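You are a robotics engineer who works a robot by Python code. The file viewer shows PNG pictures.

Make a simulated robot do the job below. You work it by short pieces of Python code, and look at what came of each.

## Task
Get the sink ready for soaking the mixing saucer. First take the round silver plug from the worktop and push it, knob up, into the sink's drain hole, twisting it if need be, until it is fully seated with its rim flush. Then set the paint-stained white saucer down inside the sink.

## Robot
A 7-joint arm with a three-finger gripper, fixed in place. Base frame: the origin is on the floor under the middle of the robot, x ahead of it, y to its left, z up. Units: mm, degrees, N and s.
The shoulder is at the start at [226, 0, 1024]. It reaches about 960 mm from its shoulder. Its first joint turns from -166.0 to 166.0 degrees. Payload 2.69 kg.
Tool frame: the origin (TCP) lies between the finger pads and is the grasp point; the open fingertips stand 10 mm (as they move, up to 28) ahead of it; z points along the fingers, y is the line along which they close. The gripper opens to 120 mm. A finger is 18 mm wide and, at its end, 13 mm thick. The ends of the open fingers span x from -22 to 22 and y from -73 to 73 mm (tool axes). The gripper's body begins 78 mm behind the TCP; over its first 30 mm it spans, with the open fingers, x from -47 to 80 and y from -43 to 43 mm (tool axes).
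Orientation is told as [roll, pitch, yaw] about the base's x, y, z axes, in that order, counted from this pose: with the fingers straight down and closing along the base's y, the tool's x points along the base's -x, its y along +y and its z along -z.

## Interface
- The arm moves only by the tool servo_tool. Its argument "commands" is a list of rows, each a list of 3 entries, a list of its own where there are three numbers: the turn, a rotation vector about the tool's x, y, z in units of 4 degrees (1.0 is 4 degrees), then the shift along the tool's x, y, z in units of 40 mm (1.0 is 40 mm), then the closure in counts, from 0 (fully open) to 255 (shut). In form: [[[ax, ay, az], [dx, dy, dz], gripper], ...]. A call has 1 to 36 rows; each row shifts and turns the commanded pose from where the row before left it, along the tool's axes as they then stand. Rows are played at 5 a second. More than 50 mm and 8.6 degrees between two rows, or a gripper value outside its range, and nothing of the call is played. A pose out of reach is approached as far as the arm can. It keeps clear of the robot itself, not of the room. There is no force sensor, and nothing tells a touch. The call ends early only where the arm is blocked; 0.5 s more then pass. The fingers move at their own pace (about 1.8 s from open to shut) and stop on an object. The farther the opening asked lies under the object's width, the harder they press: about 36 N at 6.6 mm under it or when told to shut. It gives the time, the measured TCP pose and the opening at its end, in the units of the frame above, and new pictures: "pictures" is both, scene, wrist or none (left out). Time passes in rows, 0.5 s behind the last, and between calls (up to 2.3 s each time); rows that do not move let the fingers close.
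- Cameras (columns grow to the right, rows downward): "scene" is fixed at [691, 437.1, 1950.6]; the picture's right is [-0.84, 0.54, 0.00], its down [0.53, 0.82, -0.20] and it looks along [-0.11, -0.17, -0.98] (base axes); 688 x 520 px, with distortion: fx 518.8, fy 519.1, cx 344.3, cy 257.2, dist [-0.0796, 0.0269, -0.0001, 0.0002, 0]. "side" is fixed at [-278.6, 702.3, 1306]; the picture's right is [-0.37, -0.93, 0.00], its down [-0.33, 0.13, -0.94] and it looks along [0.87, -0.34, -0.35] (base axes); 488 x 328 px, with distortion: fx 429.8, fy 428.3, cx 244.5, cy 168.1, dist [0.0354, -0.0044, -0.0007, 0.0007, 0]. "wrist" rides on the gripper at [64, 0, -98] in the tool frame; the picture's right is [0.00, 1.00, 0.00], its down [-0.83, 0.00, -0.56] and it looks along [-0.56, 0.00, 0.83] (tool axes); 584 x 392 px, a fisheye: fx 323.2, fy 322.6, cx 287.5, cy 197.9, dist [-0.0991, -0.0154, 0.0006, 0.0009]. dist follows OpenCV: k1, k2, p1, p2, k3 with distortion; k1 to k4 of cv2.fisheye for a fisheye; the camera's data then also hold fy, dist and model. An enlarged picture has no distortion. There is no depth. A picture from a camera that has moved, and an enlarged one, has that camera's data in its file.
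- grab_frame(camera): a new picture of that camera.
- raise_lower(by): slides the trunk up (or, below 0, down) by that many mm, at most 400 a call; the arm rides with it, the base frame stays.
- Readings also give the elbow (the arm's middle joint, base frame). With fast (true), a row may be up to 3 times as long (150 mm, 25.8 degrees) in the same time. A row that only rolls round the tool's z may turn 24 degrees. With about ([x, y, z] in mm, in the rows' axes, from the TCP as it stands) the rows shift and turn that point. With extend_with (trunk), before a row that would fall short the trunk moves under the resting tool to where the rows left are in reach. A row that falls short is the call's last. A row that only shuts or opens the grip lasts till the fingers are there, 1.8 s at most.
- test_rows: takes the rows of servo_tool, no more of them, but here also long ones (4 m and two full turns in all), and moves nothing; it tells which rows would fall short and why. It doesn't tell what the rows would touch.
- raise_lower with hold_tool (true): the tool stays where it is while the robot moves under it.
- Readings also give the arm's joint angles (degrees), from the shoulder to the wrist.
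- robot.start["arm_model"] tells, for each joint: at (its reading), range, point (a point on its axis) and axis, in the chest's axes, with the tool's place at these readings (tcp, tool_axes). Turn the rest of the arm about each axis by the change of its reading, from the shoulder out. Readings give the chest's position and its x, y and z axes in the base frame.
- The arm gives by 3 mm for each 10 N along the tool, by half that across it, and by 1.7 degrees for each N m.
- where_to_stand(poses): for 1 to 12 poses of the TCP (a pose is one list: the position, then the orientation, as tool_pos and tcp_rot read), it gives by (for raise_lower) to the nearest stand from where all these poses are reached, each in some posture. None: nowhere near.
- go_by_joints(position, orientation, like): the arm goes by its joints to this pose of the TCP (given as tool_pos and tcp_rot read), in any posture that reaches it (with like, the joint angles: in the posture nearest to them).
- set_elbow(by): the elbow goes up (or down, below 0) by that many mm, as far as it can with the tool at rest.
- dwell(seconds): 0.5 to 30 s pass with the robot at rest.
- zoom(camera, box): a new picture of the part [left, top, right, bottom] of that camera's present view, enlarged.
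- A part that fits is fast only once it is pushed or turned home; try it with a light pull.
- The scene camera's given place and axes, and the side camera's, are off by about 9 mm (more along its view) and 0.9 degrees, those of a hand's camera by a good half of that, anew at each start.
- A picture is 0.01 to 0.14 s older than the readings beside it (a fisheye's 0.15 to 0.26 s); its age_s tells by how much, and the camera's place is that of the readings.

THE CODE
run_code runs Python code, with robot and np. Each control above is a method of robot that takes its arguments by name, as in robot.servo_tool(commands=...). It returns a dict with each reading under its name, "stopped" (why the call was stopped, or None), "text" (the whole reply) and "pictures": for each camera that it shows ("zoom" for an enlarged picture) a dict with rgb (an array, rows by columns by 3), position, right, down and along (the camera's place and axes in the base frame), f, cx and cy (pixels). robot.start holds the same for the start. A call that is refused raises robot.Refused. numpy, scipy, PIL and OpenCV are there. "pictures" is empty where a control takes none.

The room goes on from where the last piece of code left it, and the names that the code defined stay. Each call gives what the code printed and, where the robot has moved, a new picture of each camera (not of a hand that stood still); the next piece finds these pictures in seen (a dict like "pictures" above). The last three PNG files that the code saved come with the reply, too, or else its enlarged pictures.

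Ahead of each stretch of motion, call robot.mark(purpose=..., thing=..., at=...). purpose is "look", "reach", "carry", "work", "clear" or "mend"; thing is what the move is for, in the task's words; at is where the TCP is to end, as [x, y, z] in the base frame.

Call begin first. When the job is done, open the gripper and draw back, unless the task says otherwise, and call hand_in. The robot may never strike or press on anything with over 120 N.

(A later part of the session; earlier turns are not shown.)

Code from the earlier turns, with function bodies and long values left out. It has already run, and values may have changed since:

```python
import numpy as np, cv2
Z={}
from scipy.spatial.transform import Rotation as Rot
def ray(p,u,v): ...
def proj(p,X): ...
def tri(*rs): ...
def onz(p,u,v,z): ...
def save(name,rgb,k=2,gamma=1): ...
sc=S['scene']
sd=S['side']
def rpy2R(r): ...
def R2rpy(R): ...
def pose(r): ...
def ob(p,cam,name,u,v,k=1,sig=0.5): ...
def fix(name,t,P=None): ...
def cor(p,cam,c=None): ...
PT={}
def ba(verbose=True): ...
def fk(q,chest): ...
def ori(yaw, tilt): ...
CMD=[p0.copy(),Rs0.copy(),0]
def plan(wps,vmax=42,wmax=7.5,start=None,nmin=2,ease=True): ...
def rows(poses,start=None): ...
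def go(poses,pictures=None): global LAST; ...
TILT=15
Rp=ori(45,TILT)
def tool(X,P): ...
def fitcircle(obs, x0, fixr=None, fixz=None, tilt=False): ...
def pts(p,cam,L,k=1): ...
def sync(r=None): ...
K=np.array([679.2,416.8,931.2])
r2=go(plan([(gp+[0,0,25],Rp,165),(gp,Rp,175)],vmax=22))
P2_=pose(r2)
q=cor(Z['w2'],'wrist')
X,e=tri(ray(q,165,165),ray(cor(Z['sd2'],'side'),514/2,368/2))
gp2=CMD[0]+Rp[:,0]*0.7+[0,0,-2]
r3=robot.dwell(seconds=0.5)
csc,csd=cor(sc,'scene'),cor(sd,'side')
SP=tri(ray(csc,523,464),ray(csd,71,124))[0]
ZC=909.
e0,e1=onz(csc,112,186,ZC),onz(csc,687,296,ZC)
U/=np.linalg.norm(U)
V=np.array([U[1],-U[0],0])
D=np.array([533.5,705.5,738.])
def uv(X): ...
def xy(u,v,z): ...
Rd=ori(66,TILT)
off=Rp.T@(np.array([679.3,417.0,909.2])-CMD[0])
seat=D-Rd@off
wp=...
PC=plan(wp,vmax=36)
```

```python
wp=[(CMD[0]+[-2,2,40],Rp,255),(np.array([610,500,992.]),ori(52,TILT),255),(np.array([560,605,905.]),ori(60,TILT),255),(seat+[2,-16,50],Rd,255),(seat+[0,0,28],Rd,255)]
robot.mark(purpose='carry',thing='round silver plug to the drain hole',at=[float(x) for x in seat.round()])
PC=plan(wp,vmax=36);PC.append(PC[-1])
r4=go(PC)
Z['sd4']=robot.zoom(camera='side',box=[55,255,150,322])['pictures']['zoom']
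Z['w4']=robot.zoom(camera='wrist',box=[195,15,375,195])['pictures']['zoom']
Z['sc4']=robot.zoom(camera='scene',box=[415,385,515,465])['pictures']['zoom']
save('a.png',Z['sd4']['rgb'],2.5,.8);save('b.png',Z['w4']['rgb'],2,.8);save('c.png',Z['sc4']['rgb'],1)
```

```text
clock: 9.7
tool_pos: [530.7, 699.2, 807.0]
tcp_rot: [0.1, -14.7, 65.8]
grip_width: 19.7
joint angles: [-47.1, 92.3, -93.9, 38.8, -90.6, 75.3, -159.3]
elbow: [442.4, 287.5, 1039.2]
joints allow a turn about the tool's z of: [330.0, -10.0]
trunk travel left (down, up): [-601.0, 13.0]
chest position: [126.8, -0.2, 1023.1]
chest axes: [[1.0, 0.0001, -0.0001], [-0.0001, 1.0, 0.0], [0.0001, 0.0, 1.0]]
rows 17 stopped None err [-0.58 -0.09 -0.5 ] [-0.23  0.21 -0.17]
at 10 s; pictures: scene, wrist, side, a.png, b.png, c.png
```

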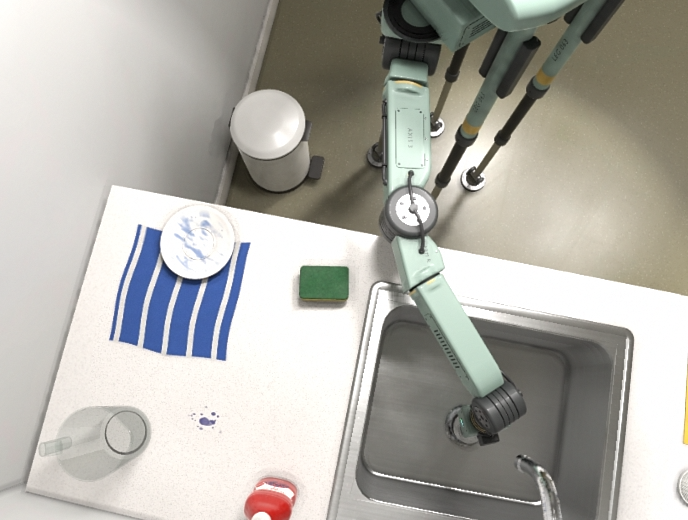

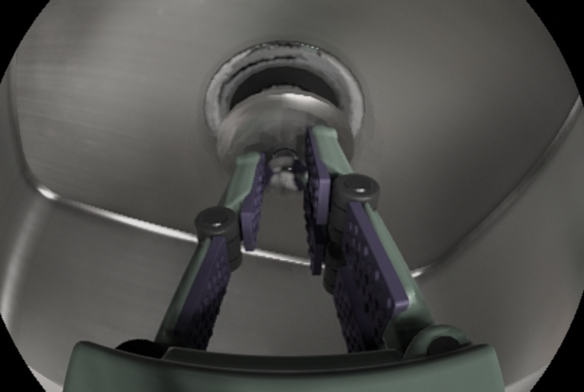

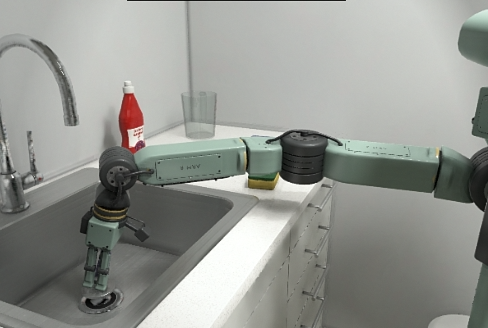

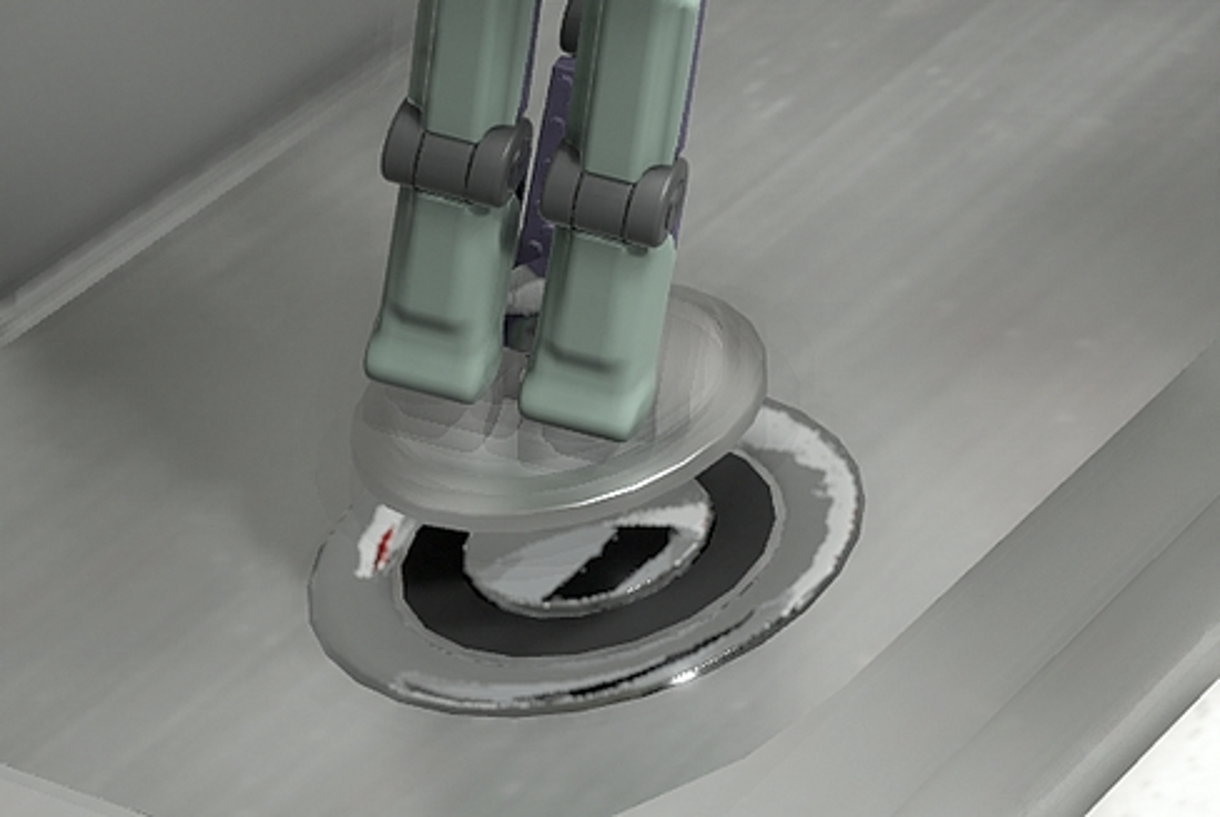

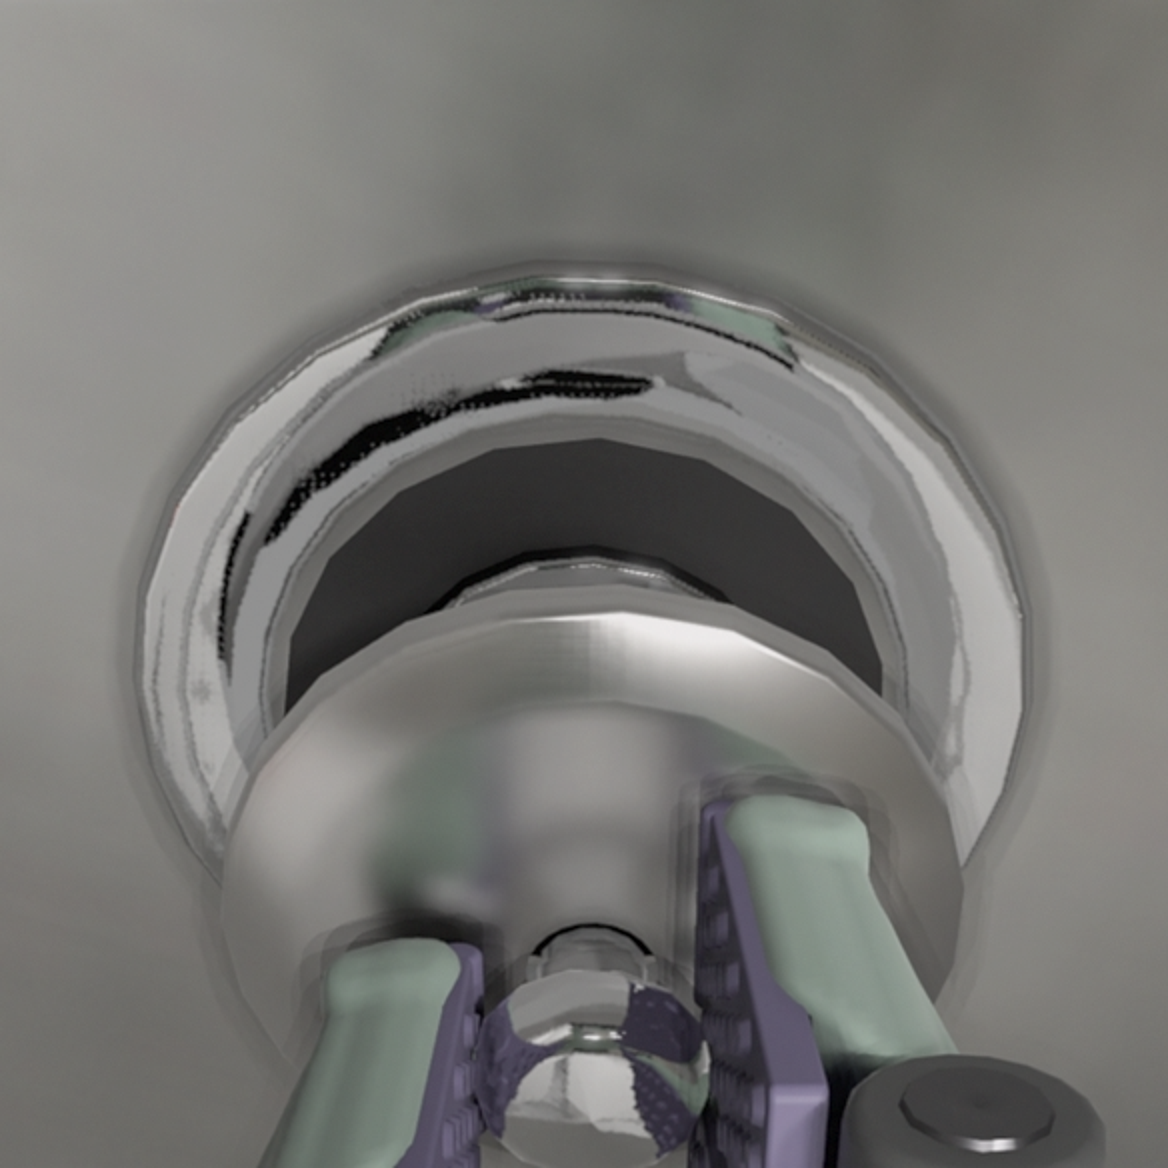

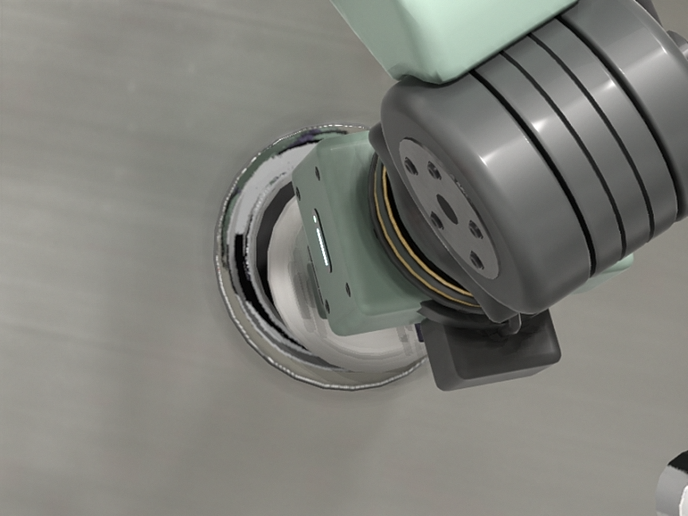

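```python
fw=pts(Z['w4'],'wrist',[(143,600),(176,505),(232,415),(318,350),(418,297),(535,276),(660,280),(775,308),(870,360),(950,440),(1002,525),(1026,615),(1021,710),(1000,795),(140,700),(165,790)],2)
fs=pts(Z['sd4'],'side',[(308,600),(318,645),(370,690),(440,711),(520,716),(600,706),(760,641),(835,580),(864,505),(850,455),(800,410),(325,540)],2.5)
fc=pts(Z['drain2'],'scene',[(163,330),(731,350),(440,37),(460,632),(250,125),(660,128),(255,540),(665,540)],1.3)
print('flange w+s',fitcircle(fw+fs,[534,705,739,46]));print('flange all',fitcircle(fw+fs+fc,[534,705,739,46]));print('flange w',fitcircle(fw,[534,705,739,45.2],fixr=45.2))
dw=pts(Z['w4'],'wrist',[(290,640),(330,557),(398,492),(492,452),(600,438),(703,456),(793,510),(853,582),(882,670)],2)
ds=pts(Z['sd4'],'side',[(402,580),(415,618),(455,646),(520,657),(590,650),(660,628),(725,590),(765,548),(777,510),(768,480),(735,452)],2.5)
print('dark',fitcircle(dw+ds,[534,705,739,31]))
pw=pts(Z['w4'],'wrist',[(222,895),(250,790),(330,700),(450,632),(540,617),(622,612),(735,632),(830,680),(900,740),(950,810),(963,885),(950,985),(235,990)],2)
ps=pts(Z['sd4'],'side',[(351,440),(365,400),(680,286),(735,303),(765,360),(580,502),(640,483),(700,452),(745,412),(430,510),(375,482)],2.5)
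pc=pts(Z['sc4'],'scene',[(267,260),(275,220),(292,198),(280,315),(310,350),(360,371),(400,367)])
print('plug top edge',fitcircle(pw+ps,[534,705,769,33.8]),fitcircle(pw+ps,[534,705,769,33.8],tilt=True))
print('plug top edge all',fitcircle(pw+ps+pc,[534,705,769,33.8],tilt=True))
pw2=pts(Z['w4'],'wrist',[(355,650),(440,612),(530,590),(625,586),(735,607),(830,657)],2)
ps2=pts(Z['sd4'],'side',[(480,531),(560,523),(640,500),(700,470),(755,415),(400,513)],2.5)
print('plug bottom edge',fitcircle(pw2+ps2,[534,705,766,33.8],fixr=33.8))
```

```text
flange w+s (array([533.2 , 705.35, 737.17,  46.19]), 0.51)
flange all (array([533.03, 705.49, 737.24,  45.93]), 0.76)
flange w (array([532.24, 703.23, 738.83,  45.2 ]), 0.17)
dark (array([532.97, 705.17, 737.85,  31.58]), 0.74)
plug top edge (array([532.65, 706.89, 768.98,  34.16]), 0.56) (array([532.69, 706.83, 768.48,  34.44,  -0.99,   2.15]), 0.46)
plug top edge all (array([532.92, 707.06, 768.36,  34.58,  -0.79,   2.21]), 0.46)
plug bottom edge (array([532.44, 705.9 , 766.05,  33.8 ]), 0.66)
at 10 s; pictures: none, as the robot has not moved
```

```python
for nm,f,p_ in (('wrist',fw,pw),('side',fs,ps),('scene',fc,pc)):
    a=fitcircle(f,[534,705,738,45.2],fixz=738.5);b=fitcircle(p_,[534,705,769,33.8],fixz=769.0)
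    print(nm,a,b,b[0][:2]-a[0][:2])
print(fitcircle(pw,[534,705,769,33.8],fixr=33.8),fitcircle(dw,[534,705,739,31],fixz=738.5))
```

```text
wrist (array([532.33, 703.43, 738.  ,  45.3 ]), 0.17) (array([532.49, 706.39, 769.  ,  34.27]), 0.14) [0.17 2.97]
side (array([531.96, 706.05, 738.  ,  45.9 ]), 0.16) (array([532.84, 707.51, 769.  ,  33.57]), 0.36) [0.88 1.46]
scene (array([533.17, 706.2 , 738.  ,  45.07]), 0.55) (array([533.51, 707.06, 769.  ,  34.37]), 0.18) [0.33 0.86]
(array([531.91, 705.11, 770.64,  33.8 ]), 0.14) (array([532.12, 703.15, 739.  ,  30.93]), 0.1)
at 10 s; pictures: none, as the robot has not moved
```

```python
sync()
Rd2=ori(65.8,15.0)
t=CMD[0]+[-0.3,-1.4,-28]
robot.mark(purpose='work',thing='push the plug into the drain hole',at=[float(x) for x in (t-[0,0,3]).round()])
PP=plan([(CMD[0]+[-0.3,-1.4,-16],Rd2,255),(t,Rd2,255)],vmax=9);PP.append(PP[-1])
r5=go(PP)
def look(tag):
    Z['sd'+tag]=robot.zoom(camera='side',box=[60,266,141,320])['pictures']['zoom']
    Z['w'+tag]=robot.zoom(camera='wrist',box=[185,40,385,240])['pictures']['zoom']
    Z['sc'+tag]=robot.zoom(camera='scene',box=[415,385,515,465])['pictures']['zoom']
    save('a.png',Z['sd'+tag]['rgb'],2.5,.8);save('b.png',Z['w'+tag]['rgb'],2,.8);save('c.png',Z['sc'+tag]['rgb'],1)
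look('5')
```

```text
clock: 11.0
tool_pos: [531.6, 698.9, 779.6]
tcp_rot: [0.0, -15.3, 65.8]
grip_width: 19.7
joint angles: [-46.3, 90.3, -94.9, 40.4, -91.7, 72.8, -158.2]
elbow: [448.4, 284.8, 1025.0]
joints allow a turn about the tool's z of: [330.0, -10.0]
trunk travel left (down, up): [-601.0, 13.0]
chest position: [126.7, -0.2, 1023.1]
chest axes: [[1.0, 0.0, 0.0001], [0.0, 1.0, 0.0], [-0.0001, 0.0, 1.0]]
rows 6 stopped None err [1.2 1.1 0.6] [ 0.27 -0.12  0.  ]
at 11 s; pictures: scene, wrist, side, a.png, b.png, c.png
```

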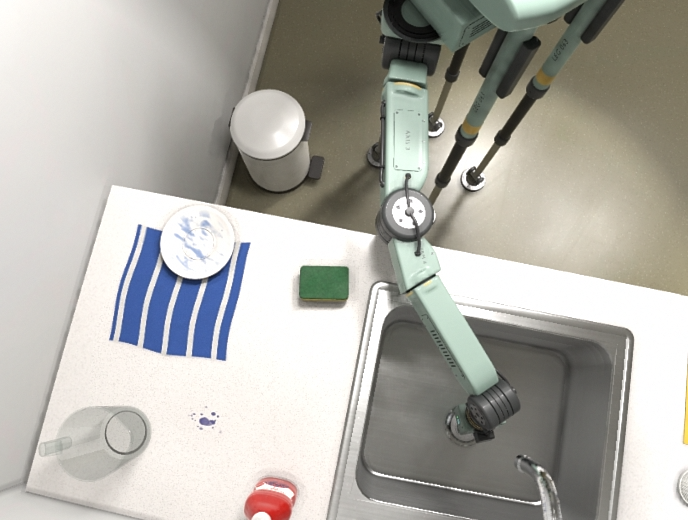

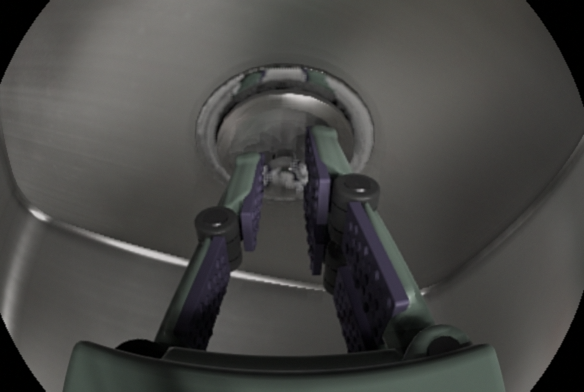

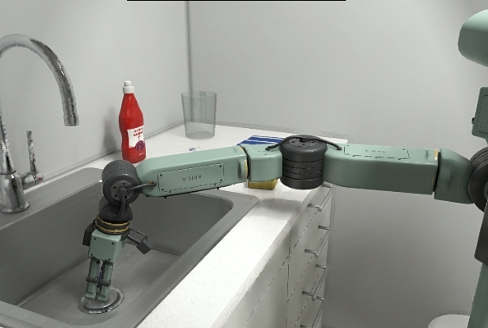

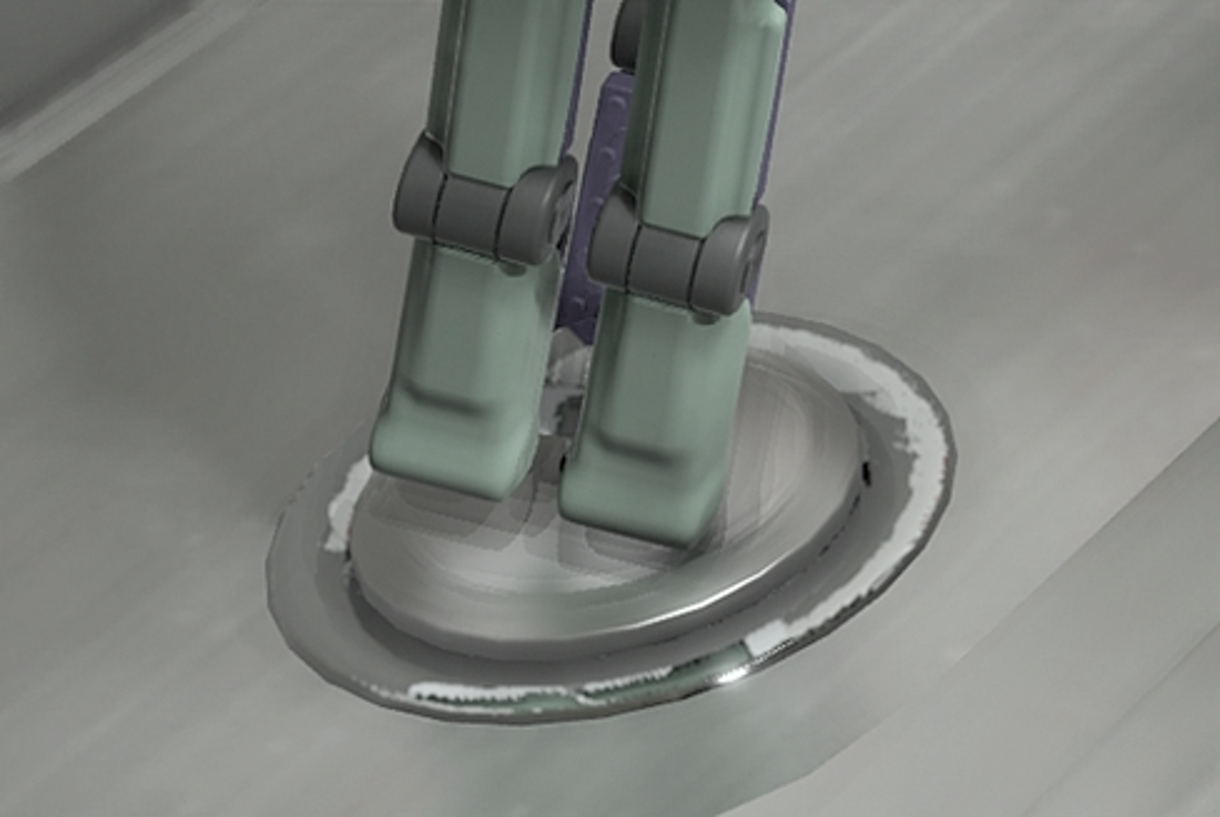

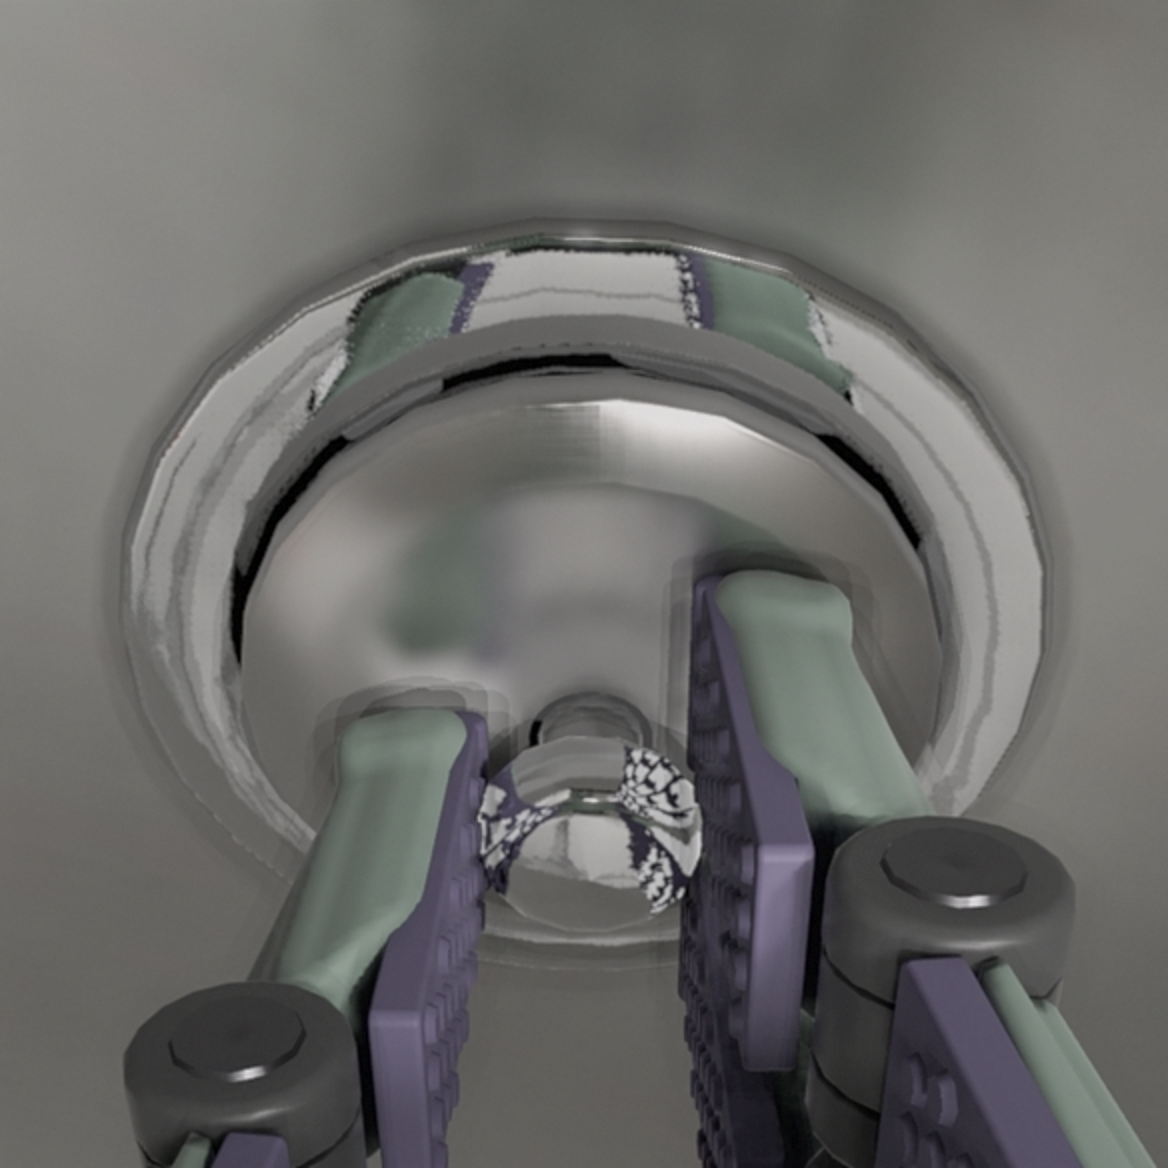

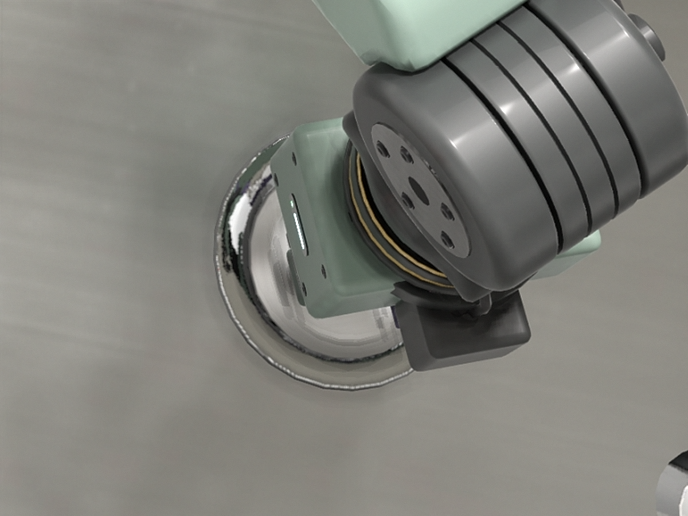

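```python
fw5=pts(Z['w5'],'wrist',[(133,545),(160,460),(215,383),(295,316),(400,266),(530,236),(665,238),(790,272),(895,330),(975,400),(1025,480),(1043,570),(1036,660),(1010,740),(140,640)],2)
fs5=pts(Z['sd5'],'side',[(266,580),(278,635),(340,690),(430,718),(530,724),(620,715),(760,667),(880,595),(945,510),(957,460),(935,390),(870,338),(760,312),(285,510)],2.5)
pw5=pts(Z['w5'],'wrist',[(243,660),(270,565),(345,480),(455,420),(540,404),(620,400),(725,418),(815,462),(885,522),(930,595),(940,665),(250,745)],2)
ps5=pts(Z['sd5'],'side',[(350,540),(370,490),(790,362),(840,400),(862,445),(830,515),(760,575),(700,606),(620,628),(530,640),(450,632),(380,600)],2.5)
pc5=pts(Z['sc5'],'scene',[(248,250),(255,215),(272,190),(258,300),(290,343),(345,360),(385,352)])
for nm,f,p_ in (('wrist',fw5,pw5),('side',fs5,ps5),('scene',fc,pc5)):
    a=fitcircle(f,[534,705,738,45.2],fixz=738.5);b=fitcircle(p_,[534,705,742,33.8],fixz=742.5)
    print(nm,a,b,b[0][:2]-a[0][:2])
print(fitcircle(fw5+fs5+fc,[534,705,738,45]),fitcircle(pw5+ps5+pc5,[534,705,742,34],tilt=True))
print(fitcircle(fw5,[534,705,738,45],fixr=45.2),fitcircle(pw5,[534,705,742,34],fixr=33.8))
```

```text
wrist (array([532.48, 704.24, 738.  ,  44.34]), 0.18) (array([533.01, 706.18, 742.  ,  34.19]), 0.14) [0.54 1.94]
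side (array([531.72, 705.95, 738.  ,  46.03]), 0.15) (array([531.41, 706.64, 742.  ,  33.44]), 0.31) [-0.31  0.69]
scene (array([533.17, 706.2 , 738.  ,  45.07]), 0.55) (array([535.13, 706.59, 742.  ,  34.1 ]), 0.2) [1.96 0.38]
(array([533.26, 706.07, 737.11,  45.48]), 0.55) (array([533.78, 706.9 , 740.51,  34.47,  -0.56,   2.15]), 0.46)
(array([533.3 , 706.03, 736.11,  45.  ]), 0.19) (array([532.52, 705.1 , 743.87,  34.  ]), 0.14)
at 11 s; pictures: none, as the robot has not moved
```

```python
b=CMD[0].copy()
r6=go([(b+[-0.3,-0.6,-2.5],Rd2,255),(b+[-0.3,-0.7,-4.5],Rd2,255),(b+[-0.3,-0.7,-6],Rd2,255),(b+[-0.3,-0.7,-6],Rd2,255)])
look('6')
```

```text
clock: 11.9
tool_pos: [531.2, 698.4, 779.5]
tcp_rot: [-0.2, -15.7, 65.8]
grip_width: 19.7
joint angles: [-46.1, 90.3, -95.0, 40.9, -91.9, 72.5, -157.9]
elbow: [452.4, 283.9, 1023.1]
joints allow a turn about the tool's z of: [330.0, -10.0]
trunk travel left (down, up): [-601.0, 13.0]
chest position: [126.0, -1.5, 1023.5]
chest axes: [[1.0, 0.0, 0.0006], [0.0, 1.0, 0.0009], [-0.0006, -0.0009, 1.0]]
rows 4 stopped None err [1.1 1.3 6.5] [ 0.56 -0.46 -0.05]
at 12 s; pictures: scene, wrist, side, a.png, b.png, c.png
```

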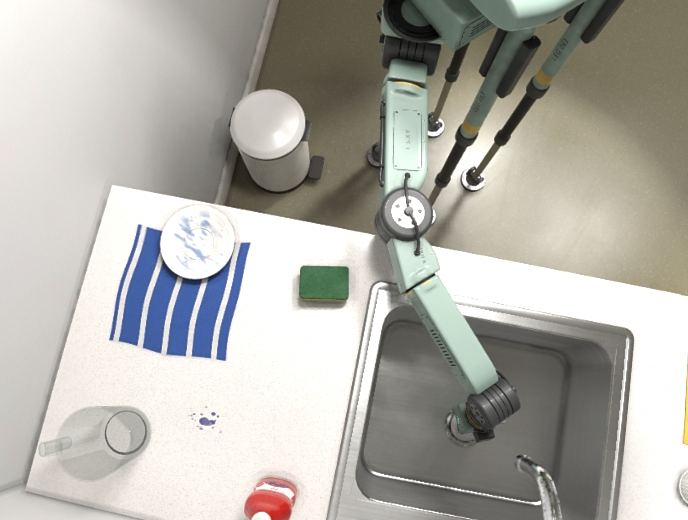

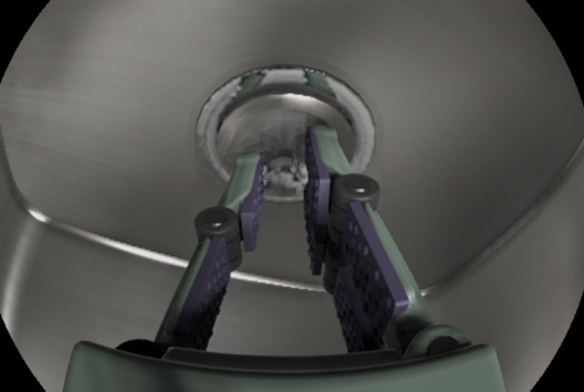

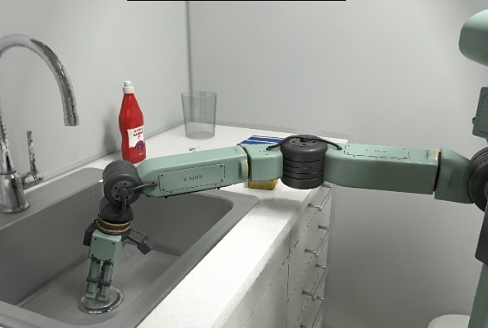

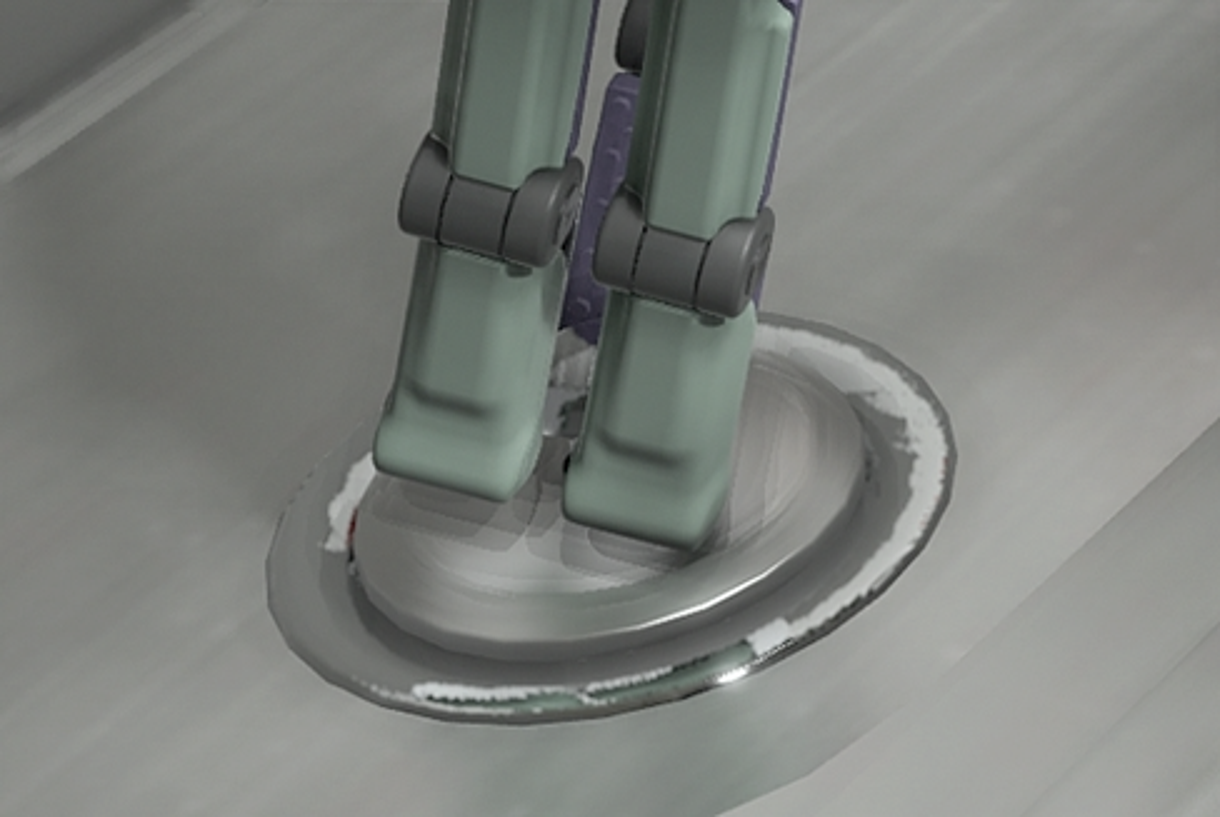

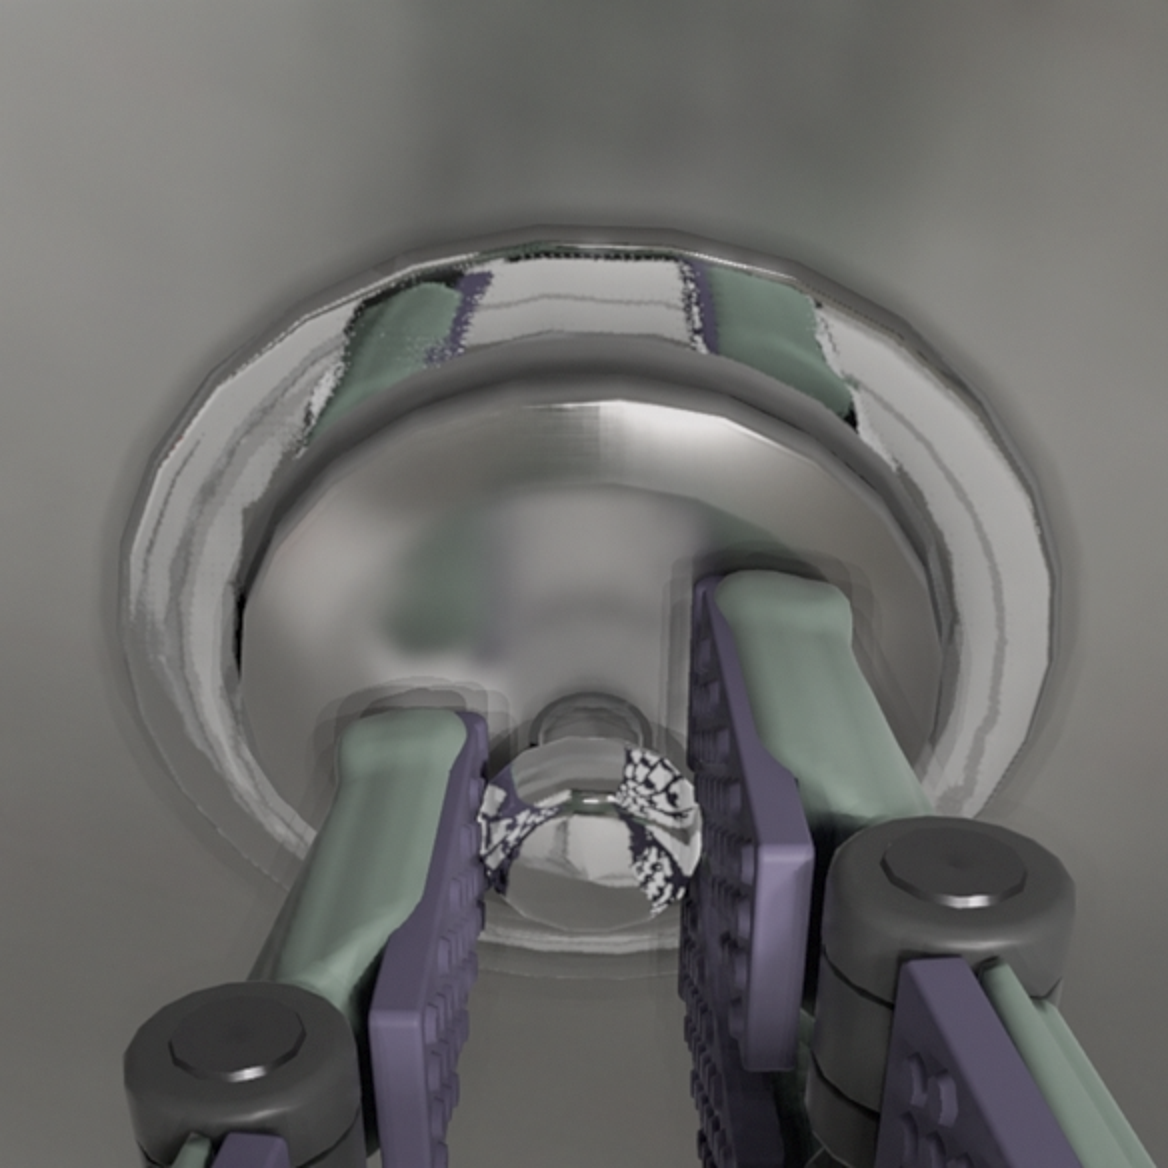

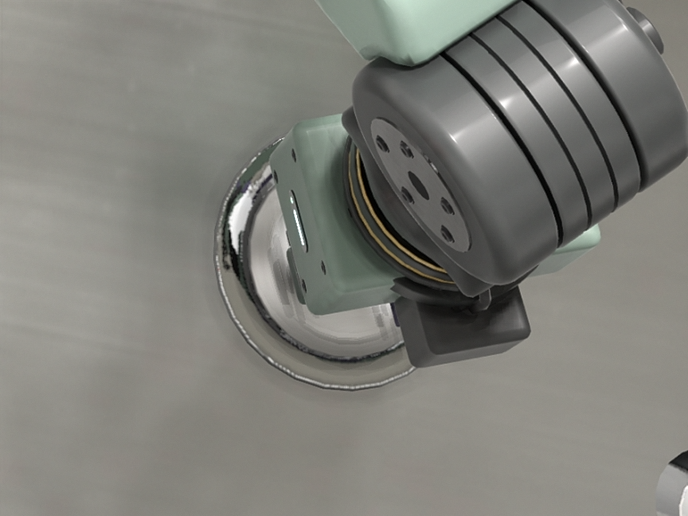

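```python
b=CMD[0].copy();A=b+Rd2@off
PP=[]
for a,dz in [(2,1.5),(6,3),(11,4.5),(16,5.5),(21,6),(24,6.5),(25,6.5),(25,6.5)]:
    Q=Rot.from_euler('z',-a,degrees=True).as_matrix()
    PP.append((A+Q@(b-A)-[0,0,dz],Q@Rd2,255))
print(robot.test_rows(commands=rows(PP))['text'])
r7=go(PP)
look('7')
```

```text
every row is in reach
clock: 13.6
tool_pos: [528.3, 697.8, 778.7]
tcp_rot: [0.0, -15.3, 41.8]
grip_width: 19.7
joint angles: [-50.8, 90.8, -97.6, 36.0, -94.3, 75.5, -133.6]
elbow: [426.2, 299.5, 1025.3]
joints allow a turn about the tool's z of: [300.0, -40.0]
trunk travel left (down, up): [-601.0, 13.0]
chest position: [123.9, -1.9, 1024.0]
chest axes: [[1.0, 0.0, 0.001], [0.0, 1.0, 0.002], [-0.001, -0.002, 1.0]]
rows 8 stopped None err [ 0.61 -0.83 12.2 ] [ 0.2  -0.23  1.  ]
at 14 s; pictures: scene, wrist, side, a.png, b.png, c.png
```

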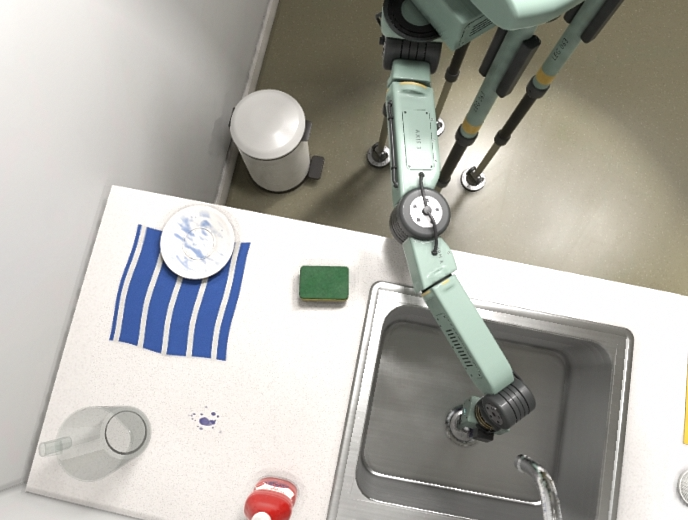

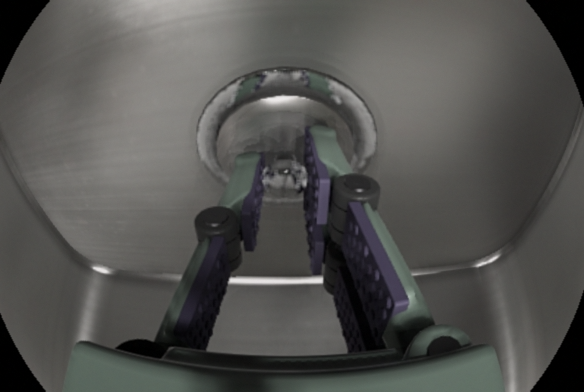

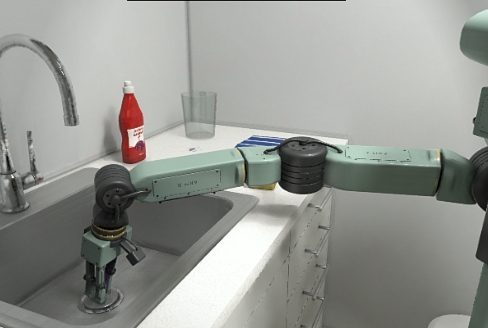

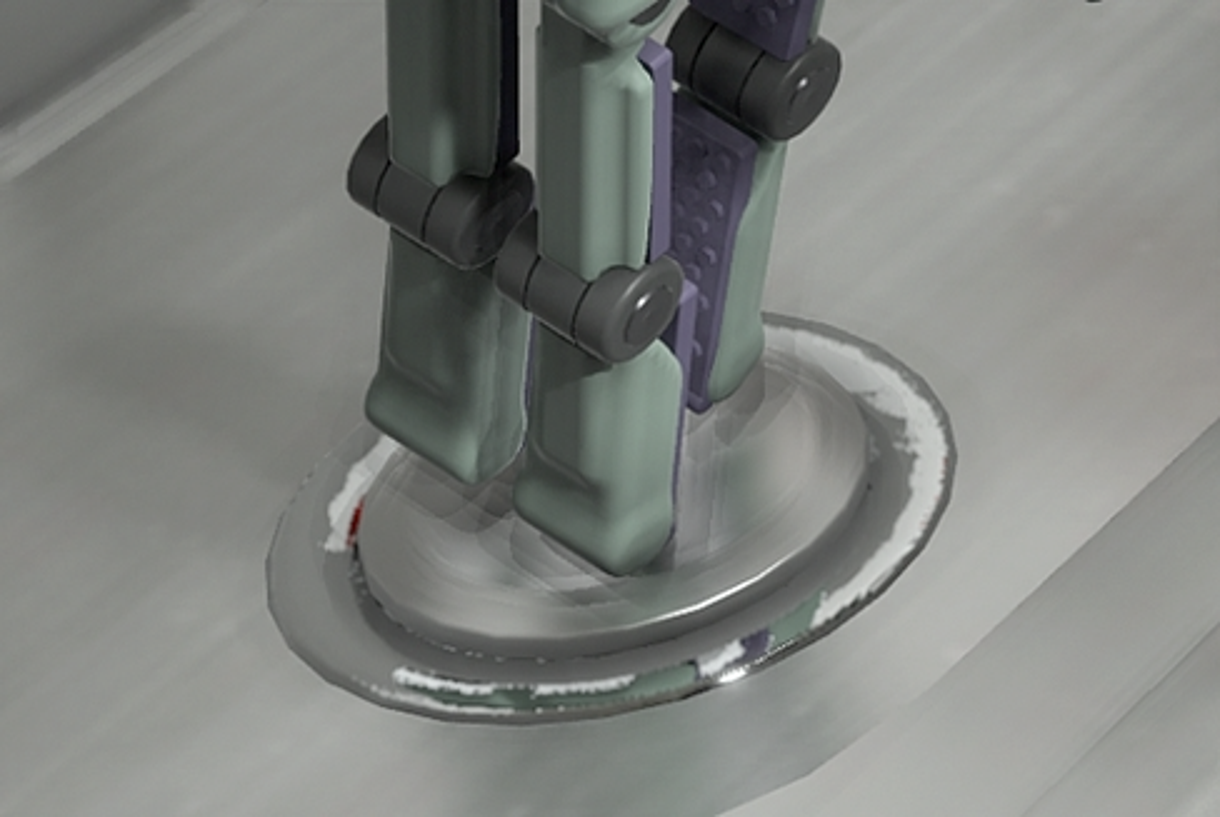

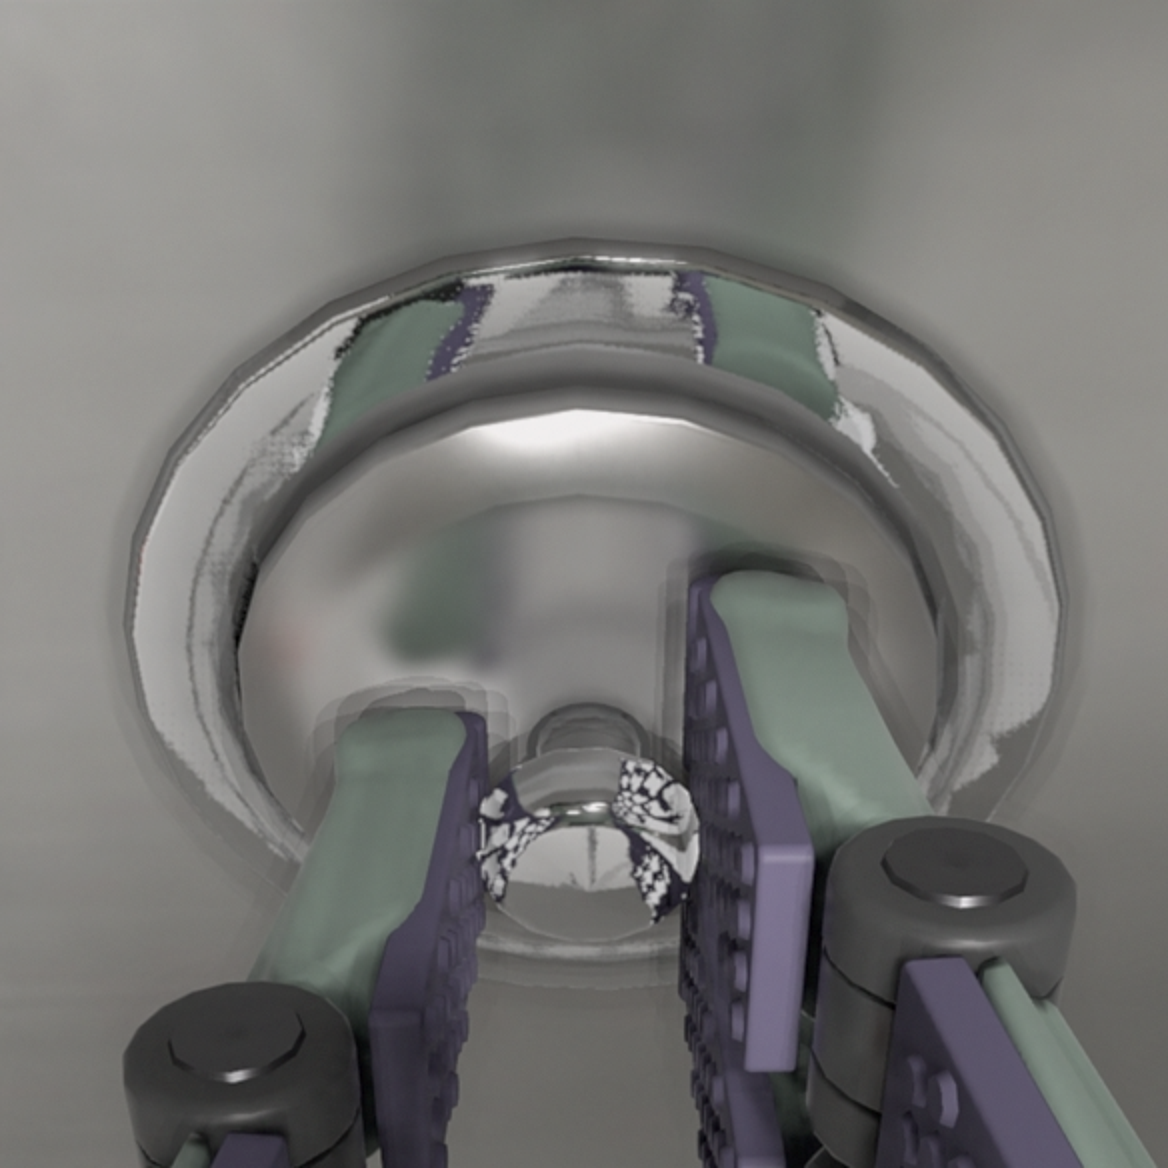

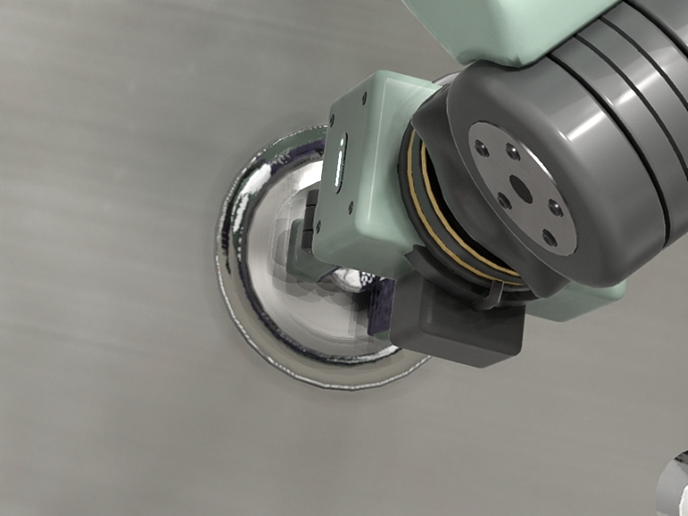

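```python
fw7=pts(Z['w7'],'wrist',[(135,630),(142,540),(175,465),(240,387),(335,315),(445,270),(575,256),(700,264),(820,302),(925,365),(1000,440),(1045,520),(1060,605),(1052,695),(150,720)],2)
pw7=pts(Z['w7'],'wrist',[(240,660),(255,590),(305,515),(380,460),(470,422),(575,409),(690,421),(785,455),(860,505),(915,575),(938,655),(932,730),(248,740)],2)
ps7=pts(Z['sd7'],'side',[(357,540),(372,495),(790,360),(840,395),(866,445),(835,510),(760,576),(700,605),(620,628),(530,639),(450,630),(385,598)],2.5)
pc7=pts(Z['sc7'],'scene',[(246,250),(252,210),(275,175),(258,300),(290,342),(345,358),(385,350)])
for nm,f,p_ in (('wrist',fw7,pw7),('side',fs5,ps7),('scene',fc,pc7)):
  for dz in (2,3.5):
    a=fitcircle(f,[534,705,738,45.2],fixz=738.5);b=fitcircle(p_,[534,705,742,33.8],fixz=738.5+dz)
    print(nm,dz,a,b,b[0][:2]-a[0][:2])
print(fitcircle(fw7+fs5+fc,[534,705,738,45]),fitcircle(pw7+ps7+pc7,[534,705,742,34],tilt=True))
Z['sd7z']=robot.zoom(camera='side',box=[74,282,128,318])['pictures']['zoom']
Z['sc7z']=robot.zoom(camera='scene',box=[437,402,493,448])['pictures']['zoom']
Z['w7z']=robot.zoom(camera='wrist',box=[245,50,325,130])['pictures']['zoom']
save('a.png',Z['sd7z']['rgb'],2,.7);save('b.png',Z['sc7z']['rgb'],1.3,.7);save('c.png',Z['w7z']['rgb'],1.5,.7)
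```

```text
wrist 2 (array([533.91, 704.04, 738.  ,  45.53]), 0.12) (array([535.34, 704.3 , 742.  ,  34.66]), 0.09) [1.43 0.26]
wrist 3.5 (array([533.91, 704.04, 738.  ,  45.53]), 0.12) (array([534.35, 703.43, 742.  ,  34.23]), 0.09) [ 0.44 -0.61]
side 2 (array([531.72, 705.95, 738.  ,  46.03]), 0.15) (array([534.27, 706.02, 742.  ,  33.42]), 0.31) [2.55 0.07]
side 3.5 (array([531.72, 705.95, 738.  ,  46.03]), 0.15) (array([532.12, 706.04, 742.  ,  33.33]), 0.31) [0.4  0.09]
scene 2 (array([533.17, 706.2 , 738.  ,  45.07]), 0.55) (array([533.27, 705.57, 742.  ,  35.54]), 0.32) [ 0.1  -0.63]
scene 3.5 (array([533.17, 706.2 , 738.  ,  45.07]), 0.55) (array([533.47, 705.23, 742.  ,  35.49]), 0.32) [ 0.29 -0.97]
(array([533.97, 705.52, 737.03,  45.82]), 0.81) (array([535.1 , 705.21, 739.57,  34.49,  -0.11,   2.03]), 0.73)
at 14 s; pictures: a.png, b.png, c.png
```

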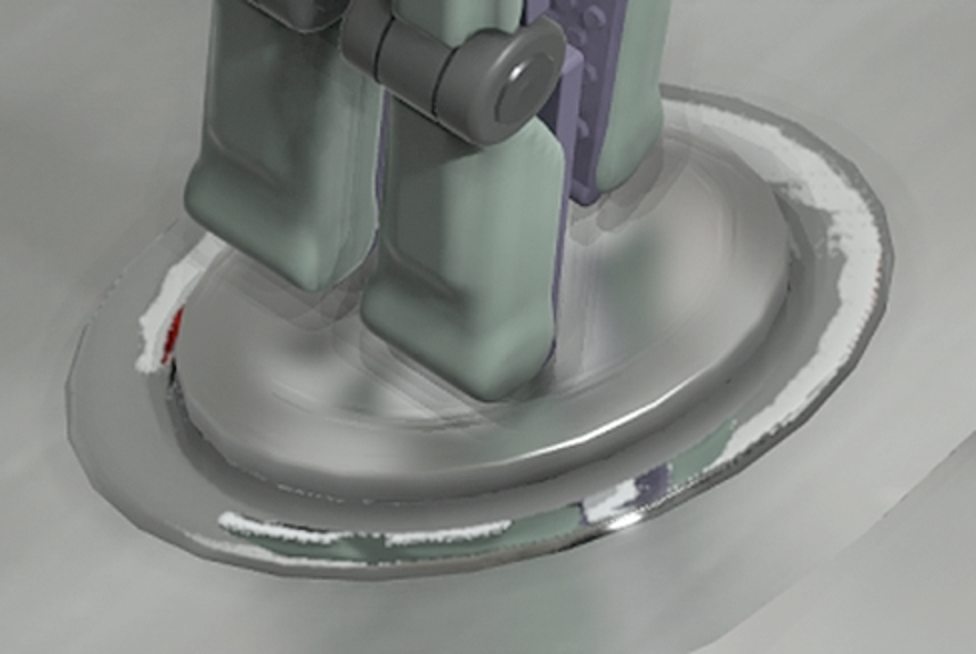

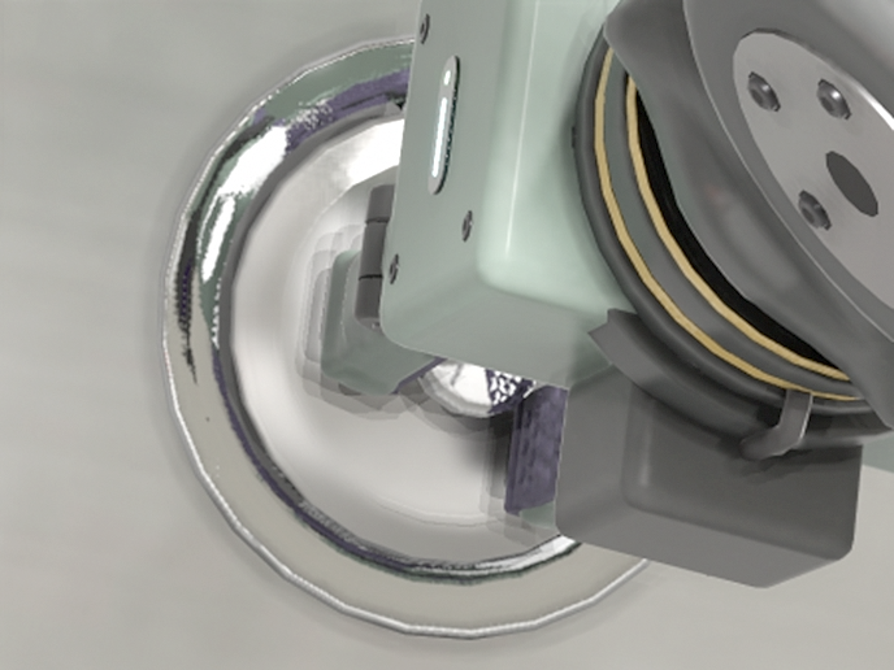

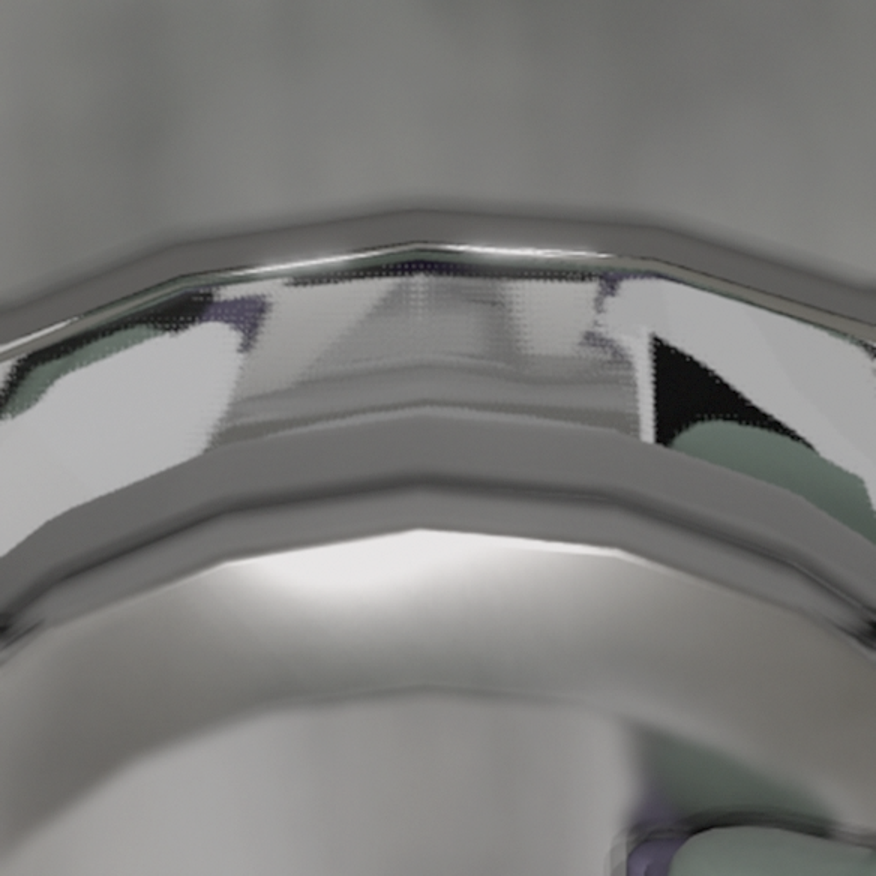

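```python
b=CMD[0].copy();Rt=CMD[1].copy()
r8=go([(b+[0,0,dz],Rt,255) for dz in (5,10,13,14.2,14.2)])
look('8')
```

```text
clock: 14.8
tool_pos: [527.5, 700.6, 782.7]
tcp_rot: [0.0, -15.4, 41.1]
grip_width: 19.7
joint angles: [-51.0, 91.2, -97.7, 35.9, -94.3, 75.9, -132.7]
elbow: [423.6, 299.5, 1027.4]
joints allow a turn about the tool's z of: [300.0, -40.0]
trunk travel left (down, up): [-601.0, 13.0]
chest position: [126.9, -2.2, 1023.9]
chest axes: [[1.0, 0.0, -0.0001], [0.0, 1.0, 0.0], [0.0001, 0.0, 1.0]]
rows 5 stopped None err [-0.19  1.97  2.  ] [ 0.26 -0.3   0.3 ]
at 15 s; pictures: scene, wrist, side, a.png, b.png, c.png
```

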